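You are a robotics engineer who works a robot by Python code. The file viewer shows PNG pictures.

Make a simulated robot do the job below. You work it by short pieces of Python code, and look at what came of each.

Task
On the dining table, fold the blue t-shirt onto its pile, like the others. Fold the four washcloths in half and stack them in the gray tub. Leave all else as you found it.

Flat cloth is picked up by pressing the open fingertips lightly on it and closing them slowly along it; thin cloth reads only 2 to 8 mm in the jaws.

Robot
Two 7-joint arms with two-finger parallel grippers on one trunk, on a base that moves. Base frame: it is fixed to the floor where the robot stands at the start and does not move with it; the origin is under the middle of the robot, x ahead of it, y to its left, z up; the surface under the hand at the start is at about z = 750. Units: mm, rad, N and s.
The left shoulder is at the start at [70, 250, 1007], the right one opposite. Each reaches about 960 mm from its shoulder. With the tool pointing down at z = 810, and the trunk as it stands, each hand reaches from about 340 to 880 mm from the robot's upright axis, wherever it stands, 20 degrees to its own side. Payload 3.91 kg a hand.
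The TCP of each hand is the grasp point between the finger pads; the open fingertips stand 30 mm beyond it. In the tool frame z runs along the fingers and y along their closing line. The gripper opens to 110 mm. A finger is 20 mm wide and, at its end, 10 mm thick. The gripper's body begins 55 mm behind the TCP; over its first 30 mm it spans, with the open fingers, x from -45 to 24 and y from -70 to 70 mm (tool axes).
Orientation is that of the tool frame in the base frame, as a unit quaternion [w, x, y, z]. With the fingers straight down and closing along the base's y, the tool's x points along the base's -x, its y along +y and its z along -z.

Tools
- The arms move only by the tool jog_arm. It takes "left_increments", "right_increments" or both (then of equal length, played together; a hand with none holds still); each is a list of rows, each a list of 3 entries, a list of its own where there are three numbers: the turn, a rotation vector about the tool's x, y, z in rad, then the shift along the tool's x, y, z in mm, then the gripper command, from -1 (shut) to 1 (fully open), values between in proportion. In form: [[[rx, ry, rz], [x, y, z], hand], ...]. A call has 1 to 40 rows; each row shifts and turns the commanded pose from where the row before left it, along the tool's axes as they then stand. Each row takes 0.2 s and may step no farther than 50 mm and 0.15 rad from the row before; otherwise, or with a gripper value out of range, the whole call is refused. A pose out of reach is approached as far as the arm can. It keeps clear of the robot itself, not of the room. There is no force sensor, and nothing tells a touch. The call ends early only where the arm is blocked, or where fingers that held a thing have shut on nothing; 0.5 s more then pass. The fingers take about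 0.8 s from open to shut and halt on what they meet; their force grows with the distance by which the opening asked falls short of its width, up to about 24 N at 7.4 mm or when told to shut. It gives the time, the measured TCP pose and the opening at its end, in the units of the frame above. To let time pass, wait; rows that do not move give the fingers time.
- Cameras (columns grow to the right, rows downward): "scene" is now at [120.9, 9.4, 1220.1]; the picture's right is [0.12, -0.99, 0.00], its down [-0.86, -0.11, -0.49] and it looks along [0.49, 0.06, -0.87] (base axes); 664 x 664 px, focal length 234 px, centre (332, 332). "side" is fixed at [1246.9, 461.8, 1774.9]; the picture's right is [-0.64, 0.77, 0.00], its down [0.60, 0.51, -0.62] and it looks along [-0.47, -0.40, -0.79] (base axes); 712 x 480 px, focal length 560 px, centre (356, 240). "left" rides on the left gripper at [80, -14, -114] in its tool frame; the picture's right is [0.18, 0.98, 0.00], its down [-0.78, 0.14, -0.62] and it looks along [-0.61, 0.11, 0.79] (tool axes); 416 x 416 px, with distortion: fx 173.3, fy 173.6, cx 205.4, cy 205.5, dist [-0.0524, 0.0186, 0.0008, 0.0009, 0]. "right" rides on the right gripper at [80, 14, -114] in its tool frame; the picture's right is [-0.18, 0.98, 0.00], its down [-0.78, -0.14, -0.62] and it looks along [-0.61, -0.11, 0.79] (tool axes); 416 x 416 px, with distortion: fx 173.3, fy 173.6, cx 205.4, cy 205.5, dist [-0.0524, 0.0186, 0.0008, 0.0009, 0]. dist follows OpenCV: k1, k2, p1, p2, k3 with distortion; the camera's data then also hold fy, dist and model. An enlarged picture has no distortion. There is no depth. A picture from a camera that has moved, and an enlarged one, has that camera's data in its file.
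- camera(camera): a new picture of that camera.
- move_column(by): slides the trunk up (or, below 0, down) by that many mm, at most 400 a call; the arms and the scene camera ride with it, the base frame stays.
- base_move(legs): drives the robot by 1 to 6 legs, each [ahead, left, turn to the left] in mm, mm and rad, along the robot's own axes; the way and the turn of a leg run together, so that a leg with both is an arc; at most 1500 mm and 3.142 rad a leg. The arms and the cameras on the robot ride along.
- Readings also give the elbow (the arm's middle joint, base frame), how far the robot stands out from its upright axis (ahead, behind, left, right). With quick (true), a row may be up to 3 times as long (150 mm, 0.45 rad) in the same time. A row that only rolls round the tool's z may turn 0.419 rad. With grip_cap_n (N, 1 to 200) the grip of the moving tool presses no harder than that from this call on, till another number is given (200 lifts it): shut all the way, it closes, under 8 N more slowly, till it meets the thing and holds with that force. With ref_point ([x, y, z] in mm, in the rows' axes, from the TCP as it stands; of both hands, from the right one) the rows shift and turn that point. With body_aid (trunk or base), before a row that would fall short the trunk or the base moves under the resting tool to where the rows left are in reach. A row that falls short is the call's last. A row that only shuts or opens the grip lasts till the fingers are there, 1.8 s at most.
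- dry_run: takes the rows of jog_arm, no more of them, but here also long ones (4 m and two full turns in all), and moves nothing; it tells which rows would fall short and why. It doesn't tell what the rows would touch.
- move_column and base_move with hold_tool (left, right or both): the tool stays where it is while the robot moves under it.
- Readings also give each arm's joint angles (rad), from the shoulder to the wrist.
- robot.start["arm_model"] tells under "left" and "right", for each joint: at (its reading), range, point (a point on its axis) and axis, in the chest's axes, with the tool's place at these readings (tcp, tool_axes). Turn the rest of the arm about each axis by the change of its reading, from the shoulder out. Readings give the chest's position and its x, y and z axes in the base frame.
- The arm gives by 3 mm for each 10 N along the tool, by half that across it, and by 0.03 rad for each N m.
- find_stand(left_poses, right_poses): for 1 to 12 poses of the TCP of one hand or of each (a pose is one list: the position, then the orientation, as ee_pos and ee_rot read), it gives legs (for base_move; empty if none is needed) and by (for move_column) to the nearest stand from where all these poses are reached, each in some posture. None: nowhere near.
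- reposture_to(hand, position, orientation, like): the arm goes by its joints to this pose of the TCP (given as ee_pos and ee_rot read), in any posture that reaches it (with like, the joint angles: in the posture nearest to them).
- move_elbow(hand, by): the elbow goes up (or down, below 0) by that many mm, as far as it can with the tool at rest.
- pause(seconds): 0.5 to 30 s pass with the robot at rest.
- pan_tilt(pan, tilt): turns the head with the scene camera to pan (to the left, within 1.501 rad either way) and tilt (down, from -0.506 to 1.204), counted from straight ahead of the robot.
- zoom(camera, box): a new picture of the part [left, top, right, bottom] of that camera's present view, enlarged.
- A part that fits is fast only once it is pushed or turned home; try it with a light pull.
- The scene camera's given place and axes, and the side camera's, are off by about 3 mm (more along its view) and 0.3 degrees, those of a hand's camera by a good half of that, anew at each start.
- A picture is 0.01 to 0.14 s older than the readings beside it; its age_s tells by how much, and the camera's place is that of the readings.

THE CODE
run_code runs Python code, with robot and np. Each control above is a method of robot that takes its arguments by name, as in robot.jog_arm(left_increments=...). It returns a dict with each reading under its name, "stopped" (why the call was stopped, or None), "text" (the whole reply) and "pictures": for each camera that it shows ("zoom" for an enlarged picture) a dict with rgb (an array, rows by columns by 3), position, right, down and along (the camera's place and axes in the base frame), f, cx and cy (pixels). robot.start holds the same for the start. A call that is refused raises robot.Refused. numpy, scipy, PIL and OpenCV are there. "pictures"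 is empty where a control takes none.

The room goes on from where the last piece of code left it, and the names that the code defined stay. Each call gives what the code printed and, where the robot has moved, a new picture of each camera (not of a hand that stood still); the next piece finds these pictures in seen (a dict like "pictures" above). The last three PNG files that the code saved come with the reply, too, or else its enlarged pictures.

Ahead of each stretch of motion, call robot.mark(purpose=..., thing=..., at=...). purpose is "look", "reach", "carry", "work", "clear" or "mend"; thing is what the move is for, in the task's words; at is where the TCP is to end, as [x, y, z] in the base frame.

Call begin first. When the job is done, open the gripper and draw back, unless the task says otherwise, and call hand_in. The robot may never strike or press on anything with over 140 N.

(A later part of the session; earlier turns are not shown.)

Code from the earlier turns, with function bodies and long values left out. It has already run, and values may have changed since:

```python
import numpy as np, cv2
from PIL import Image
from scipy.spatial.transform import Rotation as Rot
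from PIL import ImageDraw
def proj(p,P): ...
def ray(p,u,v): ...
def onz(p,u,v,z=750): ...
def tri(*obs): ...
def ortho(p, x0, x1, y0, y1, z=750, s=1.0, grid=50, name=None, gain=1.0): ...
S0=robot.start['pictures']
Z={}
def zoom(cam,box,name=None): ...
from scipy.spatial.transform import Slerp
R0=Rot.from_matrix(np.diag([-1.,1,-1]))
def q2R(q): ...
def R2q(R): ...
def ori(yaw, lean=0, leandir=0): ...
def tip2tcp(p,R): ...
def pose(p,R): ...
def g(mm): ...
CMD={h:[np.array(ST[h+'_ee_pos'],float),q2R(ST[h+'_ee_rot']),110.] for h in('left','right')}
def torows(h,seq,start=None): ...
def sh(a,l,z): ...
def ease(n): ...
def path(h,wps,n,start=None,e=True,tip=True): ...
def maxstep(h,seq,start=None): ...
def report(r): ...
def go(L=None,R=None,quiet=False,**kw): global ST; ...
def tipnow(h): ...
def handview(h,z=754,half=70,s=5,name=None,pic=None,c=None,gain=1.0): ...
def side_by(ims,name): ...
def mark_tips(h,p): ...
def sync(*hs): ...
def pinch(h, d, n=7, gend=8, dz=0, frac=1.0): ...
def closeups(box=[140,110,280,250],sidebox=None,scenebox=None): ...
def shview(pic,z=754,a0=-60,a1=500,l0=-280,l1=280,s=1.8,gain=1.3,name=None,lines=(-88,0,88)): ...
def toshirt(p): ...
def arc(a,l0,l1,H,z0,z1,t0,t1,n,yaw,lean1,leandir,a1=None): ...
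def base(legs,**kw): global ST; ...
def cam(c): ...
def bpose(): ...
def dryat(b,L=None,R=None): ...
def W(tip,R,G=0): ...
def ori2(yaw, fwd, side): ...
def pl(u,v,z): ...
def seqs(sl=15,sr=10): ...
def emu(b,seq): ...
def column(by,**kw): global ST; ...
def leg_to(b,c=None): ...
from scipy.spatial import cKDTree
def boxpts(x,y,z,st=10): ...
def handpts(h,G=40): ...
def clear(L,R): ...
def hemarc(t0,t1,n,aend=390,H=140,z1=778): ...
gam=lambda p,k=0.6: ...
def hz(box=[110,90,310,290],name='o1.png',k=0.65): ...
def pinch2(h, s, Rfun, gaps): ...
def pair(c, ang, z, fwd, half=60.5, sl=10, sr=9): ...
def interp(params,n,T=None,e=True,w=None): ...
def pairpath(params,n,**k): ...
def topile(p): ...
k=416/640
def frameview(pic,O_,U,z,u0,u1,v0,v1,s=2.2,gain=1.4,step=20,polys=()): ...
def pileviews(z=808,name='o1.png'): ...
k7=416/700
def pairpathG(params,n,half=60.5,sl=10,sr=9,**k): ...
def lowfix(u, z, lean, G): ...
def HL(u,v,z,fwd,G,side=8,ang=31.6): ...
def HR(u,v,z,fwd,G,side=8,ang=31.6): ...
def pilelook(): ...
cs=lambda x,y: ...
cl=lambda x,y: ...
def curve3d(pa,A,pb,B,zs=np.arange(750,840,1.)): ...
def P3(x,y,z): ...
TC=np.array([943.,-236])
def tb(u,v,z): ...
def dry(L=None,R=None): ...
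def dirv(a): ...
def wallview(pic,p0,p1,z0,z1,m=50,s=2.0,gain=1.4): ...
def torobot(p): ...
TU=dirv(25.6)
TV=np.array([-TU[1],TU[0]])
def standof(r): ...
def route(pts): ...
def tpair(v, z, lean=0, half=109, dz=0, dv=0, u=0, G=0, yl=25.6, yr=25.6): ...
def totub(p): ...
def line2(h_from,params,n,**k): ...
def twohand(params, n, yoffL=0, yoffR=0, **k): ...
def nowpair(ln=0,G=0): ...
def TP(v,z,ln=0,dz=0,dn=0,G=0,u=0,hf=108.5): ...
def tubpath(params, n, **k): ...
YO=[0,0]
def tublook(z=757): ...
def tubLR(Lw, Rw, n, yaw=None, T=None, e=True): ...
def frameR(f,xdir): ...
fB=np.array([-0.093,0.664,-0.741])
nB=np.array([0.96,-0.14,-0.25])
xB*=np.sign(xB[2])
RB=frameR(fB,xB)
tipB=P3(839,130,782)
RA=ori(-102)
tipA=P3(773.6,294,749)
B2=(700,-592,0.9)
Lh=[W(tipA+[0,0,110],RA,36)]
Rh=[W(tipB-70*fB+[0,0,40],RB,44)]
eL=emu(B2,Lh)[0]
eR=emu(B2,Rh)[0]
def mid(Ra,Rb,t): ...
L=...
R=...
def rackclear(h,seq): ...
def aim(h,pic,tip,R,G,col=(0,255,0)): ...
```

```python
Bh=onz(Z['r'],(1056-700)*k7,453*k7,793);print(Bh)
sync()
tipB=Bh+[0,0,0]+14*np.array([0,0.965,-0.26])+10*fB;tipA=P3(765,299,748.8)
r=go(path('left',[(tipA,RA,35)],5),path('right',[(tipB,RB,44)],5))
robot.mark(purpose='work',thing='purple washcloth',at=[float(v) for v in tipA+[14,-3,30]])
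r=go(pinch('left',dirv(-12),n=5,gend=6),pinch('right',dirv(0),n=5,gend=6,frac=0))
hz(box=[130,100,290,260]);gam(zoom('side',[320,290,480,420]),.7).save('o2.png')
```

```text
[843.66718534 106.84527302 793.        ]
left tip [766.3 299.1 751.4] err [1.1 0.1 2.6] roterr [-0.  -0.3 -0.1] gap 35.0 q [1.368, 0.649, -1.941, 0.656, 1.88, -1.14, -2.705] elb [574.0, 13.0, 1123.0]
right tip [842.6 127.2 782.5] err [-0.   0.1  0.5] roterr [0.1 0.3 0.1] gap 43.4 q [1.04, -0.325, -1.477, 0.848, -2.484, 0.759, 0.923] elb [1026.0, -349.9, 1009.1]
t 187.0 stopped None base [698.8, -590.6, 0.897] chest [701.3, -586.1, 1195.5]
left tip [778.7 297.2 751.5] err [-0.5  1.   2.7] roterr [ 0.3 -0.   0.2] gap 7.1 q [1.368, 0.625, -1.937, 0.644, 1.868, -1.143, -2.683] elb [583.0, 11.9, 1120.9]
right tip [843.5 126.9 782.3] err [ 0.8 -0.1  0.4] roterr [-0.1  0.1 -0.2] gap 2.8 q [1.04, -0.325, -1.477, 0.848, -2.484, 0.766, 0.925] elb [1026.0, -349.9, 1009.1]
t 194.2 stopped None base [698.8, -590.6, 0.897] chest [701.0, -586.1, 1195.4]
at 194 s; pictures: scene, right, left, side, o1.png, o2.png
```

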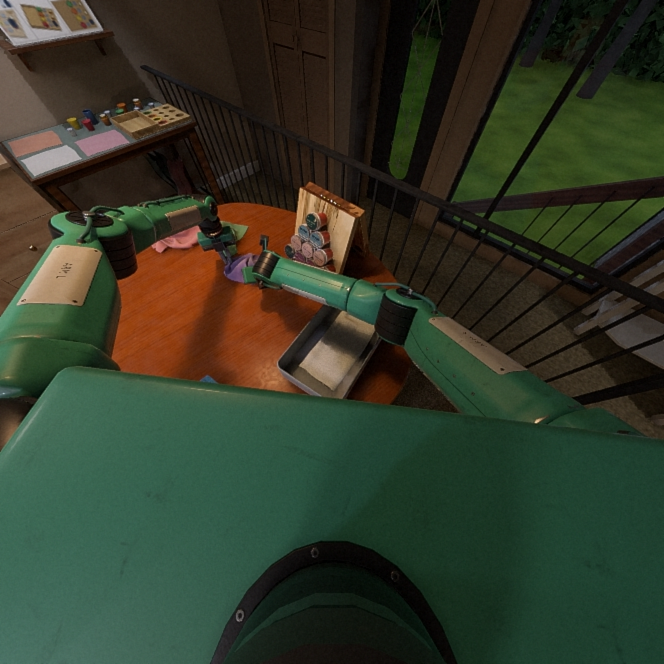

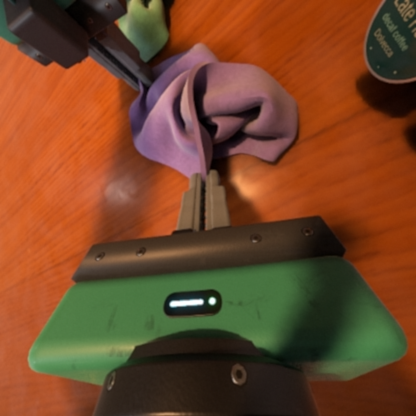

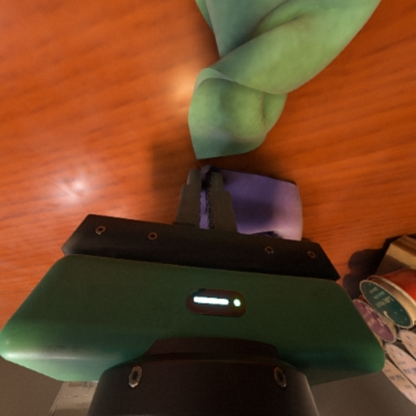

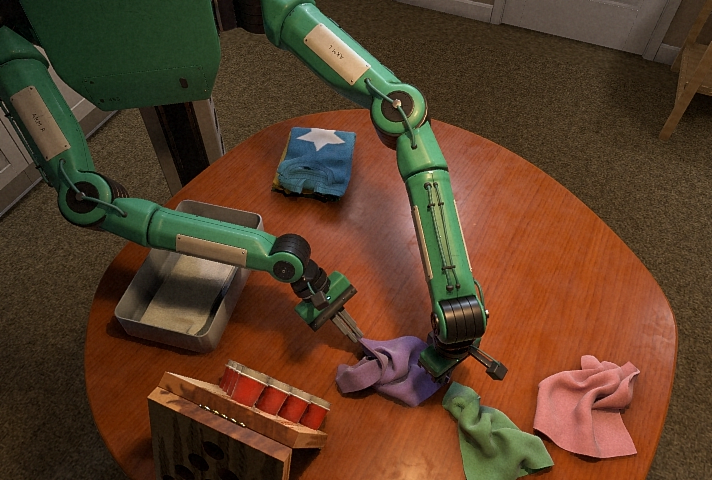

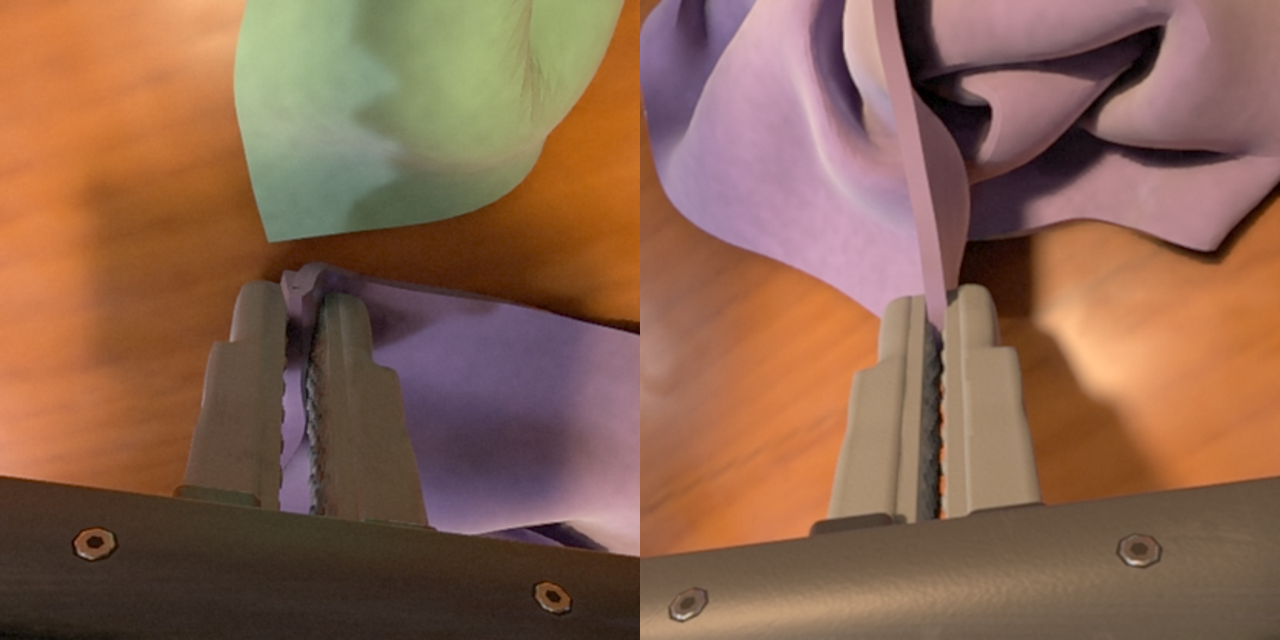

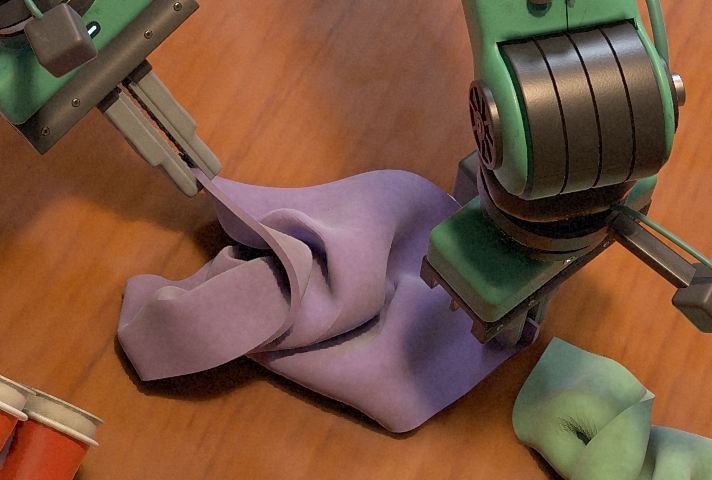

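```python
robot.mark(purpose='carry',thing='purple washcloth',at=[float(v) for v in tb(112,0,1120)])
RF=ori2(-154.4,0,15)
Rn=CMD['right'][1]
L=path('left',[(P3(765,275,890),ori(-85),0,1.0),(P3(725,115,1050),ori(-42),0,2.2),(P3(770,-150,1092),ori(0),0,3.2),(tb(-112,0,1092),ori(25.6),0,4)],32)
R=path('right',[(P3(828,80,905),mid(Rn,RF,0.4),0,1.0),(P3(888,-30,1055),mid(Rn,RF,0.85),0,2.2),(P3(993,-150,1095),RF,0,3.2),(tb(112,0,1095),RF,0,4)],32)
sp=lambda L,R:[int(np.linalg.norm(a[0]+a[1].apply([0,0,30])-b[0]-b[1].apply([0,0,30]))) for a,b in zip(L,R)]
print(maxstep('left',L),maxstep('right',R),min(clear(L,R)),sp(L,R),rackclear('right',R));r=dry(L,R)
```

```text
(np.float64(45.94601982707931), np.float64(0.11283707012222152)) (np.float64(28.05601974569174), np.float64(0.07458254533172752)) 62 [184, 185, 186, 188, 190, 193, 196, 200, 203, 207, 210, 211, 212, 214, 215, 216, 218, 217, 216, 215, 215, 217, 219, 222, 224, 226, 226, 226, 226, 225, 224, 224] 77
every row is in reach
at 194 s; pictures: scene, side
```

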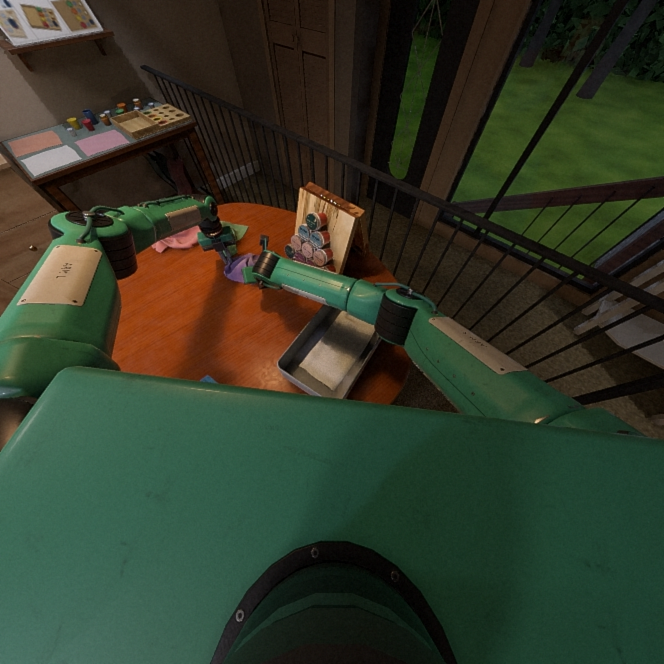

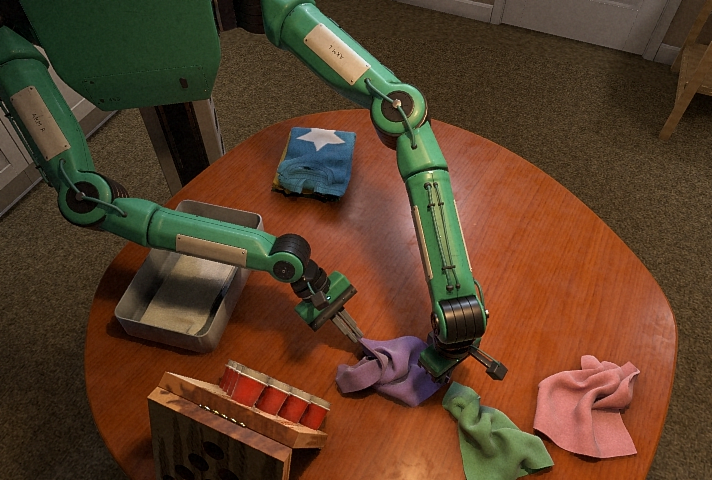

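```python
ex=[(-75,1000,0),(60,885,0),(-40,778,-12),(0,900,0),(75,1000,0),(-60,885,0),(40,778,12)]
r=dry(L+[W(tb(-105,v,z),ori(25.6,ln,115.6)) for v,z,ln in ex],R+[W(tb(119,v,z),ori(0,ln,115.6)*R0.inv()*RF) for v,z,ln in ex])
r=go(L,R)
def hanglook():
    Z['d']=zoom('side',[40,100,320,380]);Z['s']=zoom('scene',[260,200,480,420]);side_by([gam(Z['d'],.7),gam(Z['s'],.7)],'o2.png');hz(box=[90,40,330,280])
hanglook()
```

```text
every row is in reach
left tip [ 842.5 -284.2 1092. ] err [0.4 0.3 0. ] roterr [-0.2 -0.3 -0.1] gap 6.2 q [2.33, 0.518, -1.88, 2.375, 2.117, -1.199, 1.204] elb [573.1, -61.1, 1436.9]
right tip [1045.6 -187.7 1094.5] err [ 1.7 -0.  -0.5] roterr [-0.1  0.2 -0.1] gap 2.5 q [1.637, 0.375, -1.365, 1.62, -1.232, 1.752, 1.761] elb [1276.0, -479.0, 1225.0]
t 201.7 stopped None base [698.8, -590.6, 0.897] chest [702.5, -587.3, 1195.1]
at 202 s; pictures: scene, right, left, side, o2.png, o1.png
```

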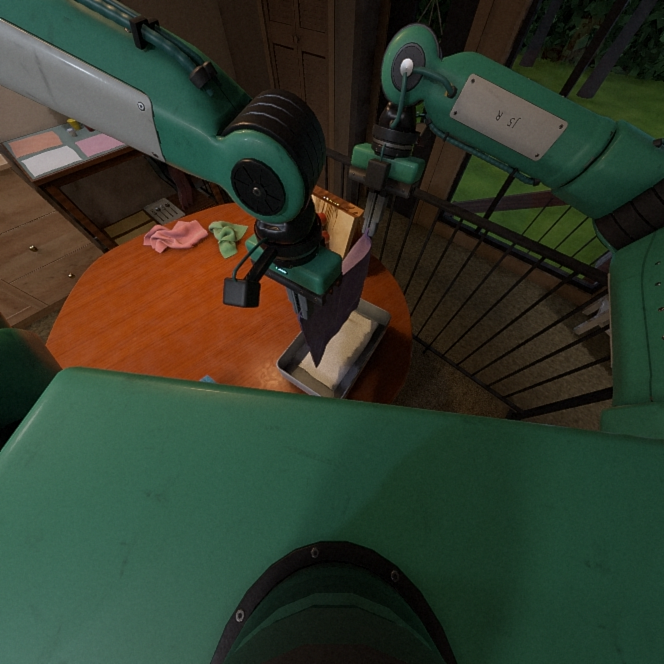

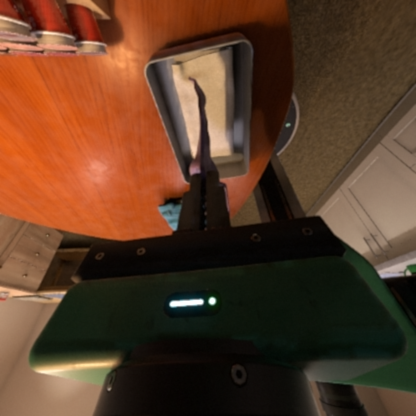

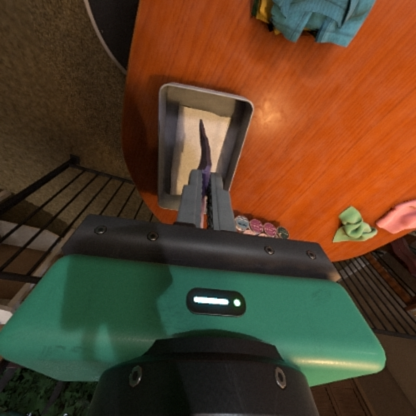

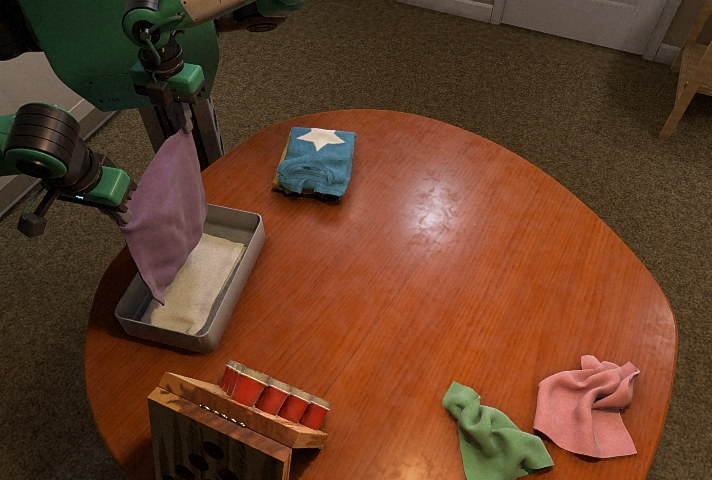

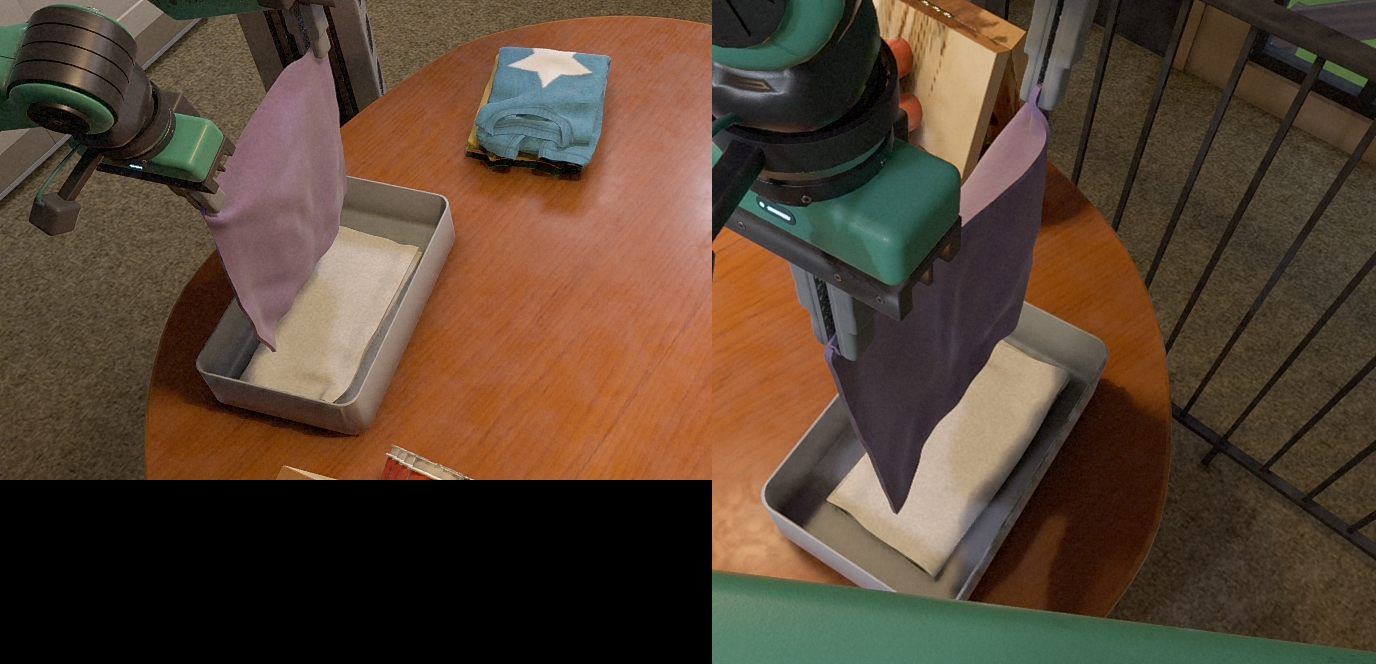

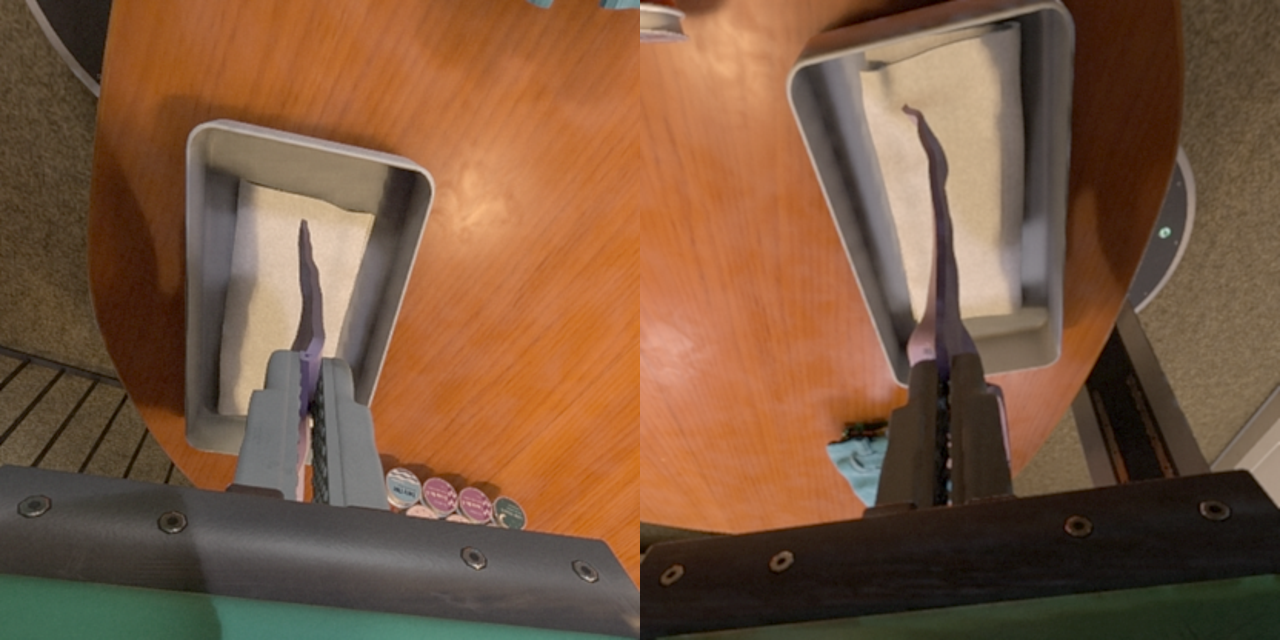

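```python
X,e=tri((Z['s'],896-712,512),(Z['l'],304*k,220*k));print(totub(X),e)
X,e=tri((Z['d'],274,350),(Z['r'],(905-640)*k,106*k));print(totub(X),e)
print(totub(tipnow('left')[0]),totub(tipnow('right')[0]))
RIM=[[(159,99),(159,-99),(-159,-99),(-159,99)]]
side_by([frameview(p,TC,TU,829,-180,180,-120,120,s=1.7,gain=1.6,polys=RIM) for p in (Z['s'],cam('left'),cam('right'))],'o1.png')
tl,tr=tipnow('left')[0],tipnow('right')[0]
side_by([wallview(Z['s'],tl,tr,810,1130,gain=2),wallview(Z['d'],tl,tr,810,1130)],'o2.png')
```

```text
[-99.   -5.8 801. ] [5.5 5.5]
[139.3  12.4 888.1] [0.4 0.4]
[-1.114e+02 -1.000e-01  1.092e+03] [ 1.1340e+02 -8.0000e-01  1.0945e+03]
at 204 s; pictures: o1.png, o2.png
```

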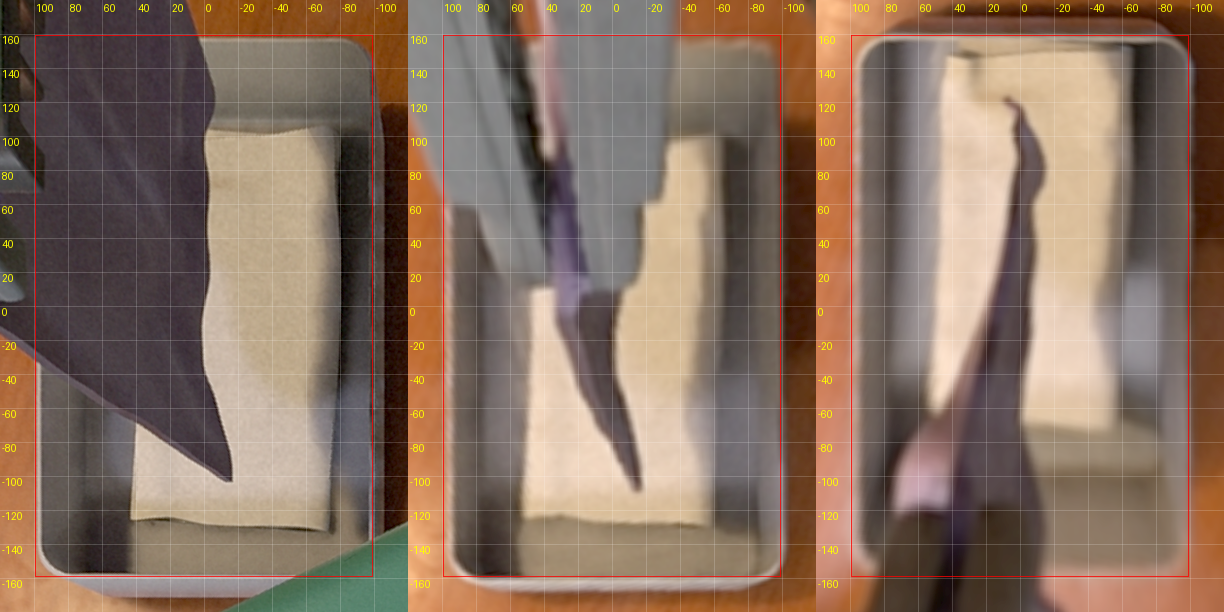

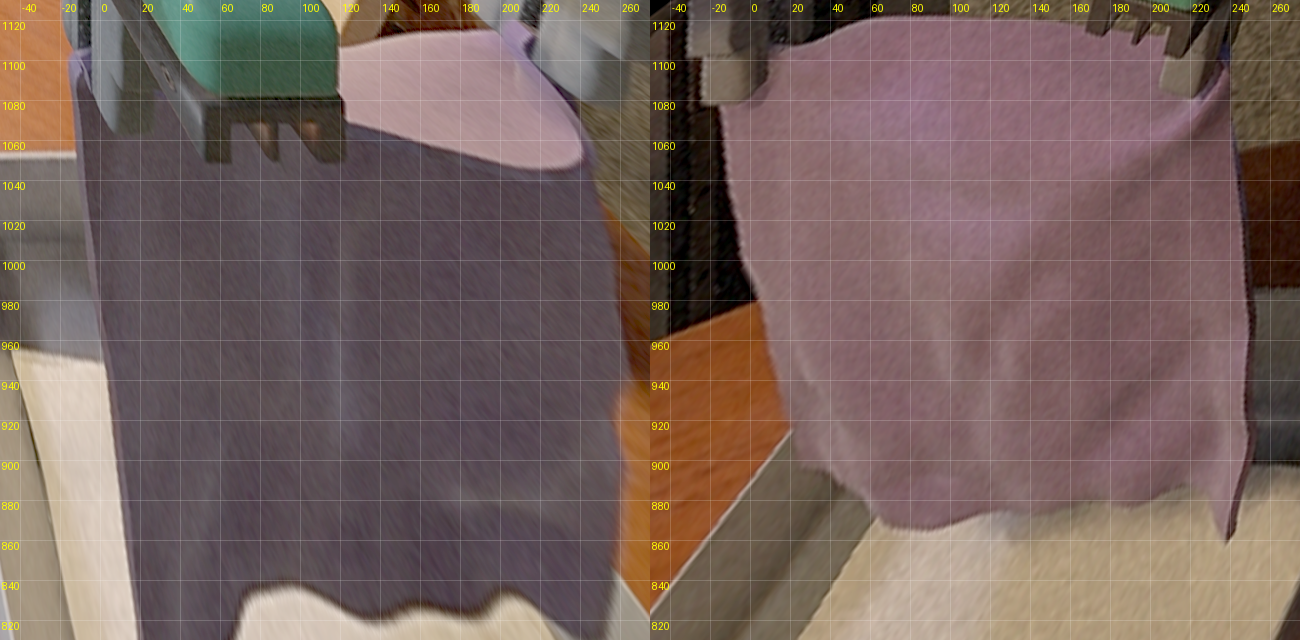

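```python
a=zoom('scene',[335,210,395,290]);b=zoom('side',[105,125,205,245]);c=zoom('right',[170,130,250,230])
side_by([gam(a,.55),gam(c,.45).resize((664,664),Image.BICUBIC)],'o1.png');gam(b,.55).save('o2.png')
```

```text
at 204 s; pictures: o1.png, o2.png
```

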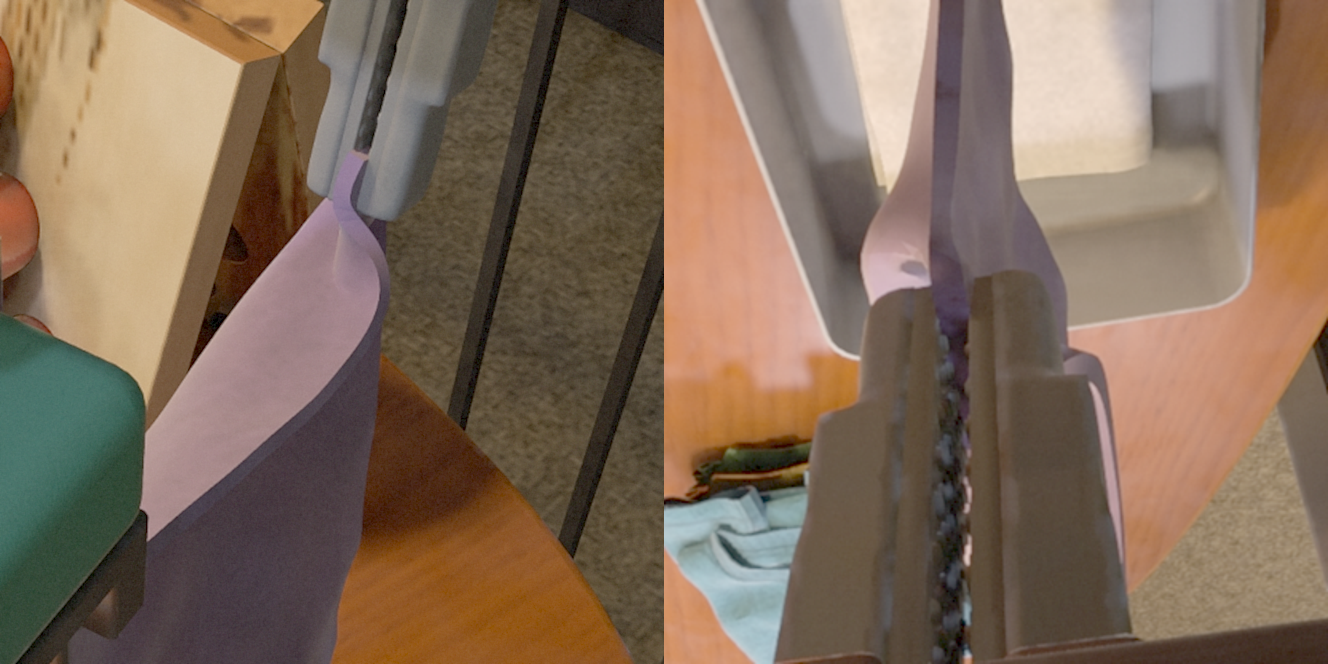

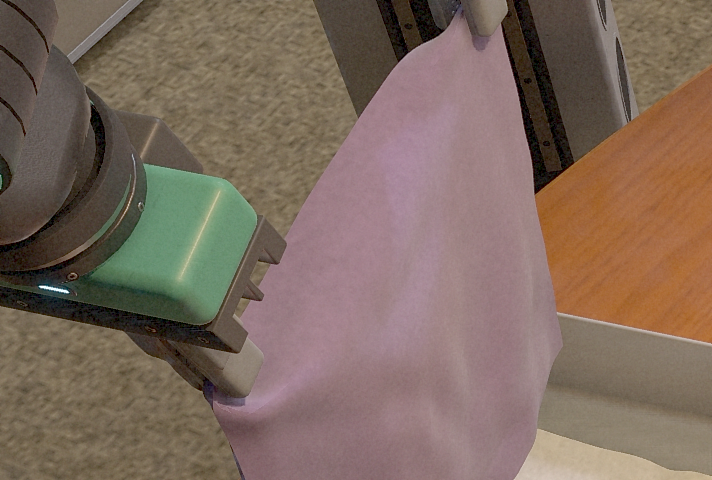

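```python
Z['s']=zoom('scene',[290,270,390,370]);Z['d']=zoom('side',[110,170,250,320]);Z['l']=zoom('left',[165,90,245,170]);Z['r']=zoom('right',[160,50,240,130])
side_by([gam(Z['d'],.6),gam(Z['s'],.5)],'o1.png');side_by([gam(Z['l'],.6),gam(Z['r'],.6)],'o2.png')
```

```text
at 204 s; pictures: o1.png, o2.png
```

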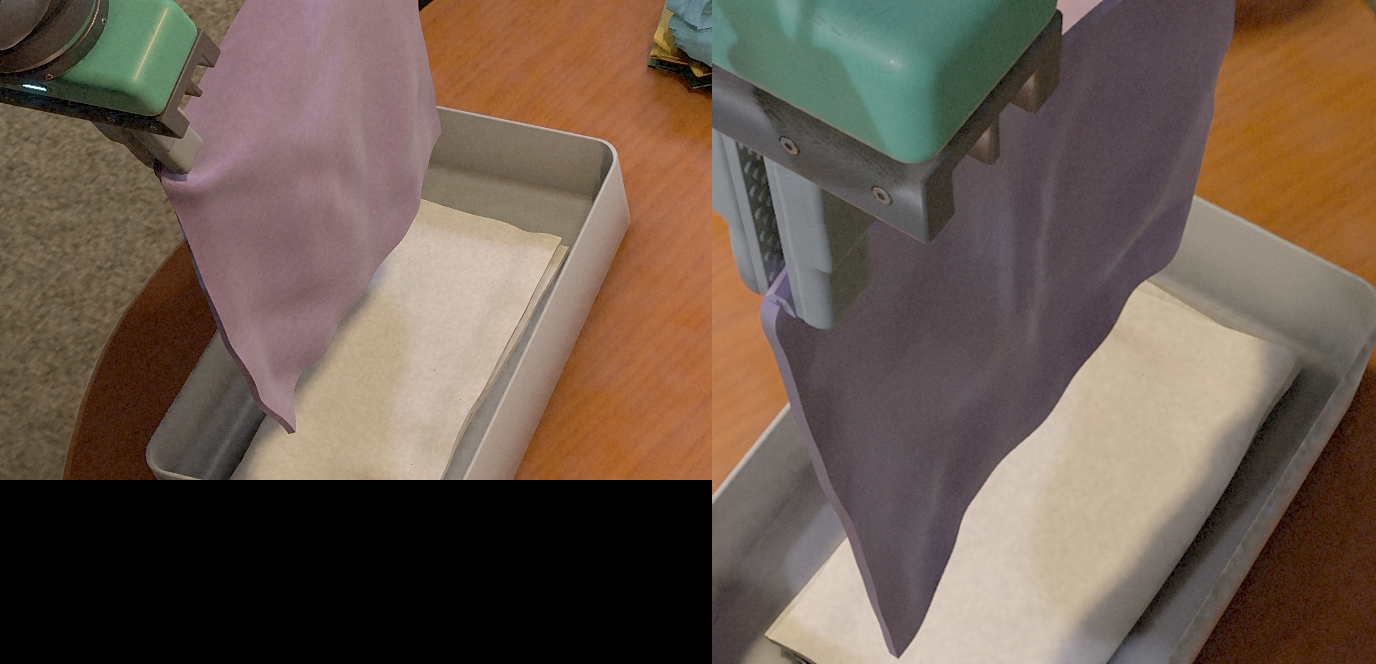

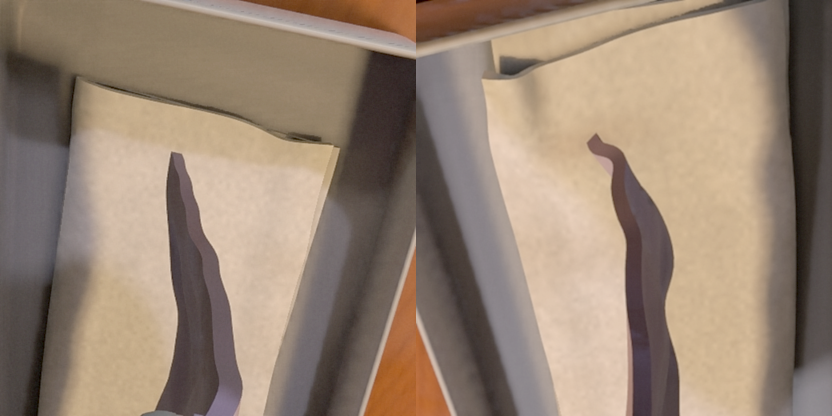

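```python
X,e=tri((Z['s'],897-712,657),(Z['l'],177,153),(Z['d'],441,131));print(totub(X),e)
X,e=tri((Z['d'],294,432),(Z['r'],591-416,138));print(totub(X),e)
X,e=tri((Z['d'],294,432),(Z['r'],591-416,138),(Z['s'],1174-712,258));print(totub(X),e)
X,e=tri((Z['d'],561,237),(Z['l'],333,146),(Z['s'],54,632));print('white corner',totub(X),e)
```

```text
[-114.5  -14.1  859. ] [1.7 1.4 1. ]
[134.7   6.3 873.2] [0.9 0.9]
[120.8  -2.3 839.7] [ 8.4 11.8  6.5]
white corner [-111.7   60.5  770.7] [1.1 3.4 3.2]
at 204 s; pictures: none, as the robot has not moved
```

```python
SL=[0,15]   # outward lean of each hand
def hori(i,yaw,ln,sl):
    out=yaw+180 if i==0 else yaw
    return ori(0,ln,115.6)*R0.inv()*ori(yaw+YO[i],sl,out)
def tubLR(Lw,Rw,n,T=None,e=True):
    # waypoints per hand: u,v,z,lean(+v),gap,outward lean
    cur=[]
    for i,h in enumerate(('left','right')):
        t=totub(CMD[h][0]+CMD[h][1].apply([0,0,30]));w=-CMD[h][1].apply([0,0,1]);cur.append([*t,np.degrees(np.arctan2(w[:2]@TV,w[2])),CMD[h][2],np.degrees(np.arcsin(w[:2]@TU))*(2*i-1)])
    Q=interp([cur[0]+cur[1]]+[list(a)+list(b) for a,b in zip(Lw,Rw)],n,T=T,e=e,w=[1,1,1,0,0,0]*2)
    L=[];R=[]
    for q in Q:
        yw=25.6+np.degrees(np.arctan2(q[7]-q[1],q[6]-q[0]))
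        L.append(W(tb(*q[:3]),hori(0,yw,q[3],q[5]),q[4]));R.append(W(tb(*q[6:9]),hori(1,yw,q[9],q[11]),q[10]))
    return L,R
YO=[0,-180]
Lw=[(-112,-48,1065,0,0,0),(-112,-62,1004,0,0,0),(-112,-53,993,0,0,0),(-112,-21,982,3,0,0),(-112,23,947,5,0,0),(-112,58,898,4,0,0)]
Rw=[(117,-62,1056,0,0,15),(117,-80,993,0,0,15),(117,-69,982,0,0,15),(117,-30,971,3,0,13),(117,21,936,3,0,10),(117,57,887,0,0,8)]
L,R=tubLR(Lw,Rw,24);print(maxstep('left',L),maxstep('right',R),[rackclear('right',[q]) for q in R[-8:]]);r=dry(L,R)
X,e=tri((a,250,62),(S0['side'],165,372));print(X,e)
X,e=tri((a,277,57),(S0['side'],165,372));print(X,e)
gam(zoom('side',[130,340,340,480]),.7).save('o1.png');gam(zoom('scene',[280,175,380,285]),.7).save('o2.png')
```

```text
(np.float64(16.344954580823803), np.float64(0.028864550249968195)) (np.float64(18.33705180004825), np.float64(0.03649577859793987)) [12, 7, 4, 2, 2, 1, 2, 4]
every row is in reach
[1153.4    4.7  981.9] [0.2 0.2]
[1157.4    2.3  982.8] [4.9 4.9]
at 204 s; pictures: scene, side, o1.png, o2.png
```

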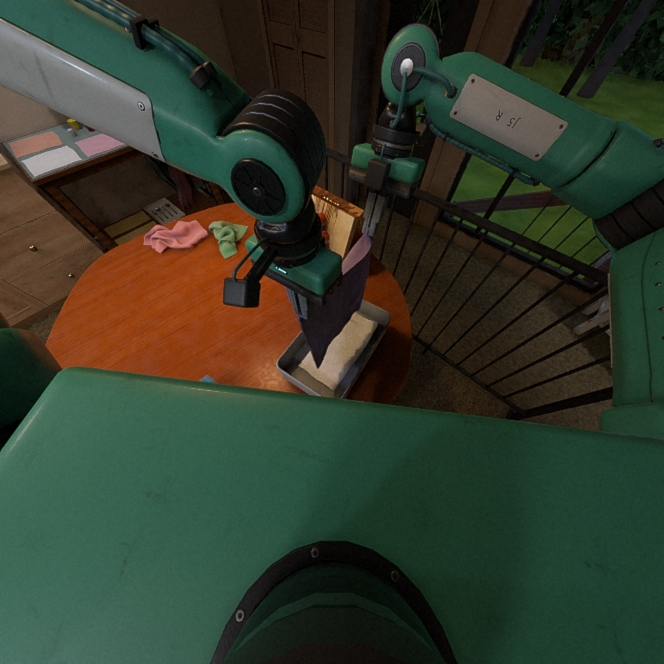

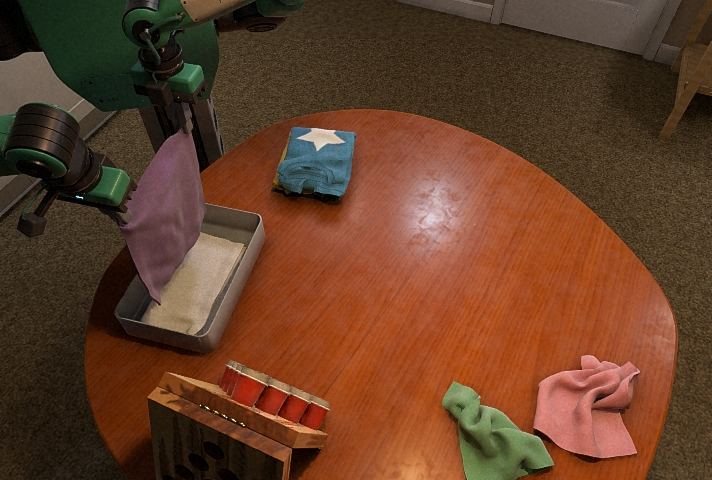

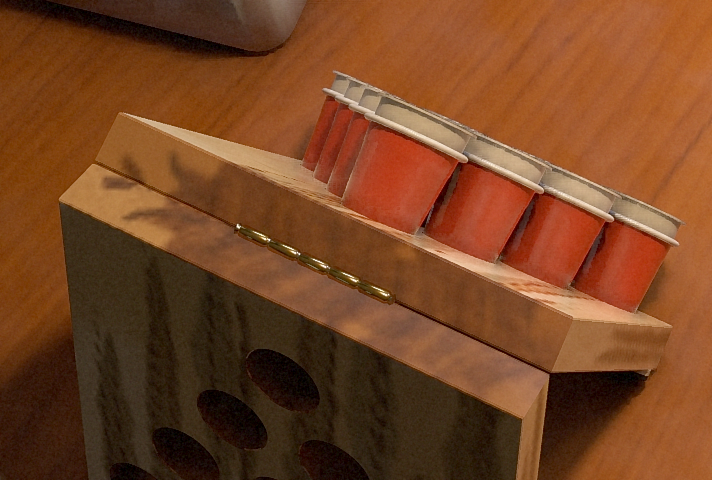

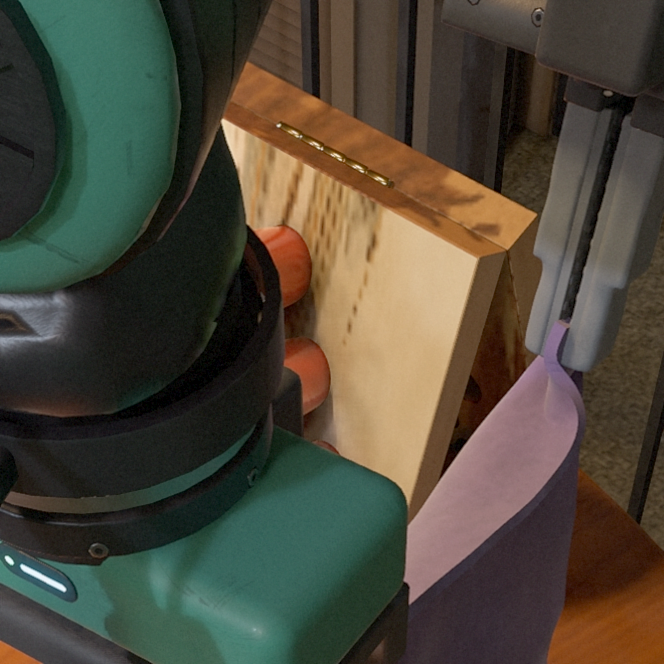

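```python
def _rack():
    b0=np.array([1085,-25,752.]);t0=np.array([1153,5,982.]);w=np.array([-45,235,0.]);n=np.array([-0.93,-0.18,0.31]);P=[]
    for s_ in np.linspace(0,1,20):
        for t in np.linspace(0,1,20):
            q=b0+s_*w+t*(t0-b0);P+=[q,q-n*20,q-n*60*np.array([1,1,0])]
            if t<0.88 and abs(s_-0.5)<0.5-0.42*max(0,t-0.2)/0.68: P+=[q+n*25,q+n*48]
    return cKDTree(np.array(P))
RKT=_rack()
def rackclear(h,seq): return int(min(RKT.query(q[1].apply(handpts(h,q[2]))+q[0])[0].min() for q in seq))
print(rackclear('right',R))
robot.mark(purpose='work',thing='purple washcloth',at=[float(v) for v in tb(119,-40,810)])
def tublook(z=757):
    Z['d']=zoom('side',[80,160,300,370]);Z['s']=zoom('scene',[260,270,400,410]);Z['l']=cam('left');Z['r']=cam('right')
    side_by([gam(Z['d'],.7),gam(Z['s'],.6)],'o2.png')
    side_by([frameview(p,TC,TU,z,-180,180,-120,120,s=1.7,gain=1.6,polys=[[(155,95),(155,-95),(-155,-95),(-155,95)]]) for p in (Z['s'],Z['l'],Z['r'])],'o1.png')
r=go(L,R);tublook(768)
```

```text
83
left tip [ 818.3 -231.7  898.2] err [1.3 0.4 0.2] roterr [-0.1 -0.3  0.2] gap 5.9 q [1.916, 0.621, -2.211, 2.412, 1.45, -1.009, 1.278] elb [578.1, 6.0, 1298.0]
right tip [1024.3 -133.9  887. ] err [ 0.4  0.3 -0. ] roterr [-0.2  0.1 -0.1] gap 2.5 q [1.396, 0.244, -1.566, 1.517, -1.6, 1.504, 1.721] elb [1242.1, -440.1, 1127.8]
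t 208.8 stopped None base [698.8, -590.6, 0.897] chest [702.3, -586.8, 1195.5]
at 209 s; pictures: scene, right, left, side, o2.png, o1.png
```

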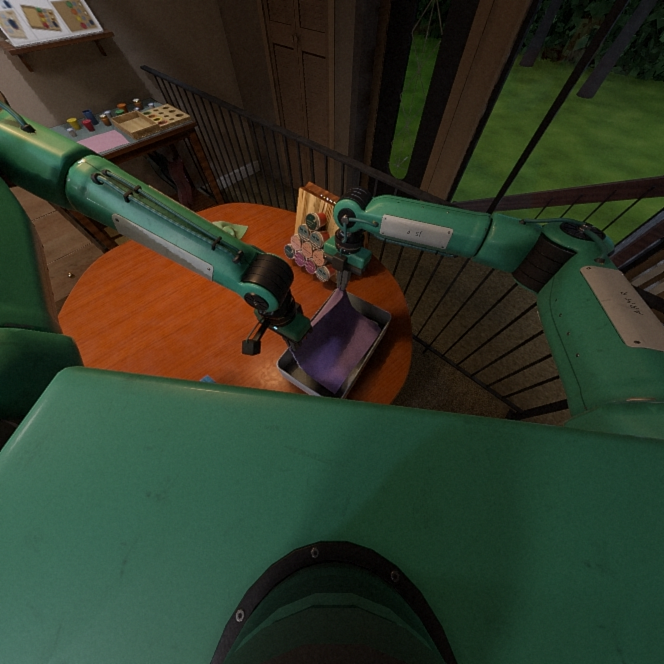

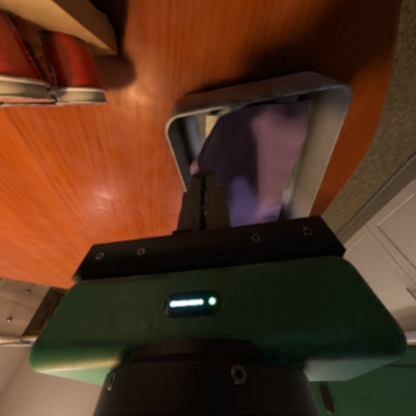

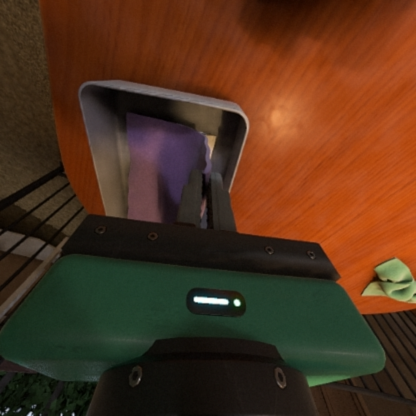

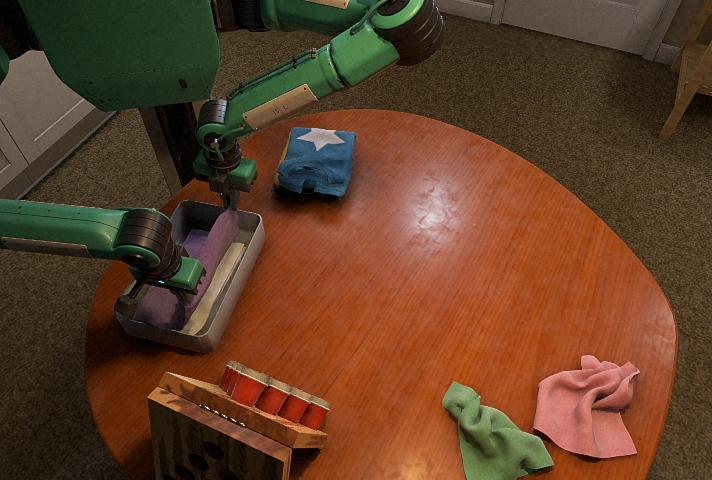

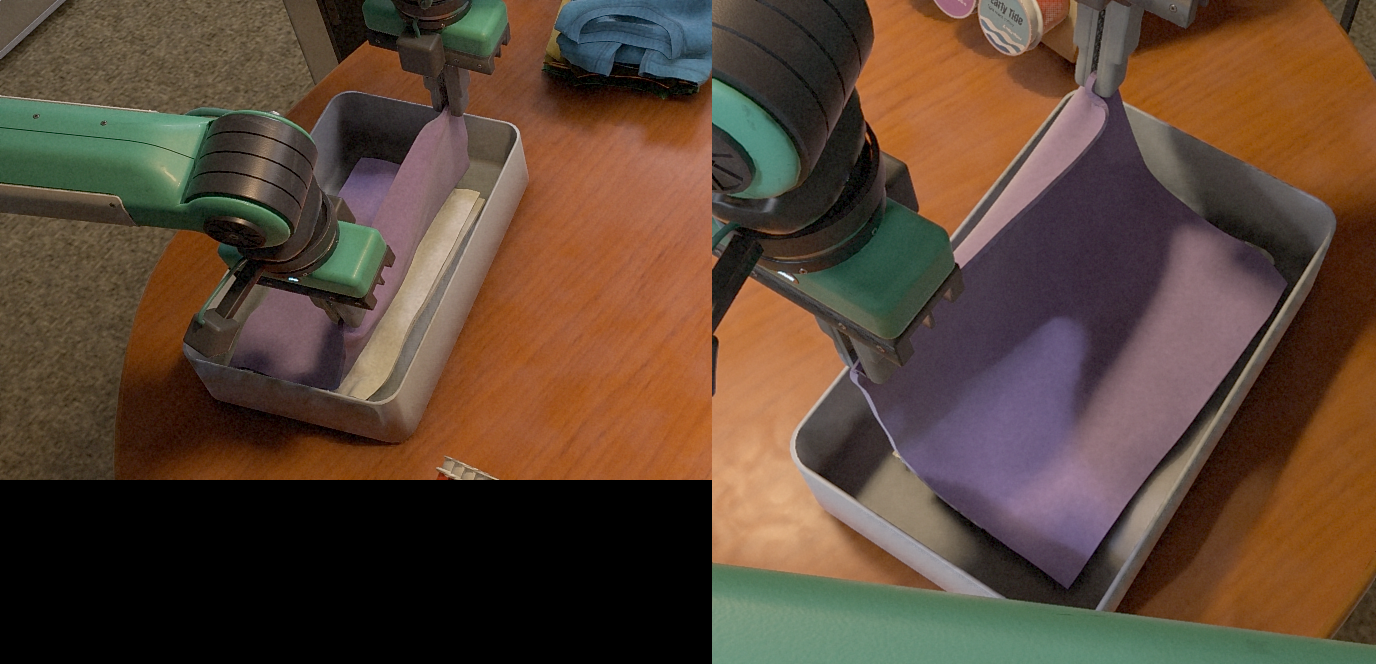

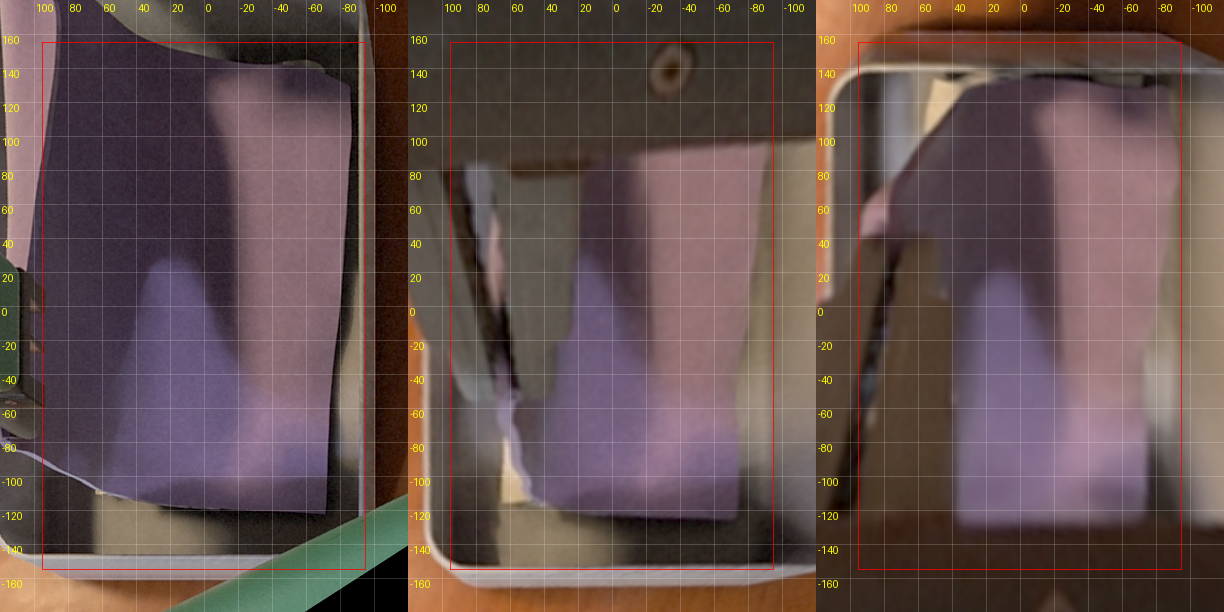

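```python
Lw=[(-112,74,900,4,0,0)];Rw=[(117,80,890,0,0,8)]
L,R=tubLR(Lw,Rw,3);print(rackclear('right',R));r=go(L,R);tublook(768)
```

```text
67
left tip [ 811.1 -217.1  900.1] err [0.8 0.6 0.1] roterr [-0.1 -0.5  0.2] gap 5.9 q [1.906, 0.688, -2.204, 2.41, 1.454, -1.033, 1.246] elb [552.9, 9.1, 1291.0]
right tip [1014.5 -112.9  890.9] err [0.5 0.4 0.9] roterr [ 0.   0.  -0.4] gap 2.5 q [1.403, 0.187, -1.562, 1.443, -1.595, 1.511, 1.679] elb [1226.9, -423.1, 1129.9]
t 210.2 stopped None base [698.8, -590.6, 0.897] chest [701.9, -586.3, 1196.4]
at 210 s; pictures: scene, right, left, side, o2.png, o1.png
```

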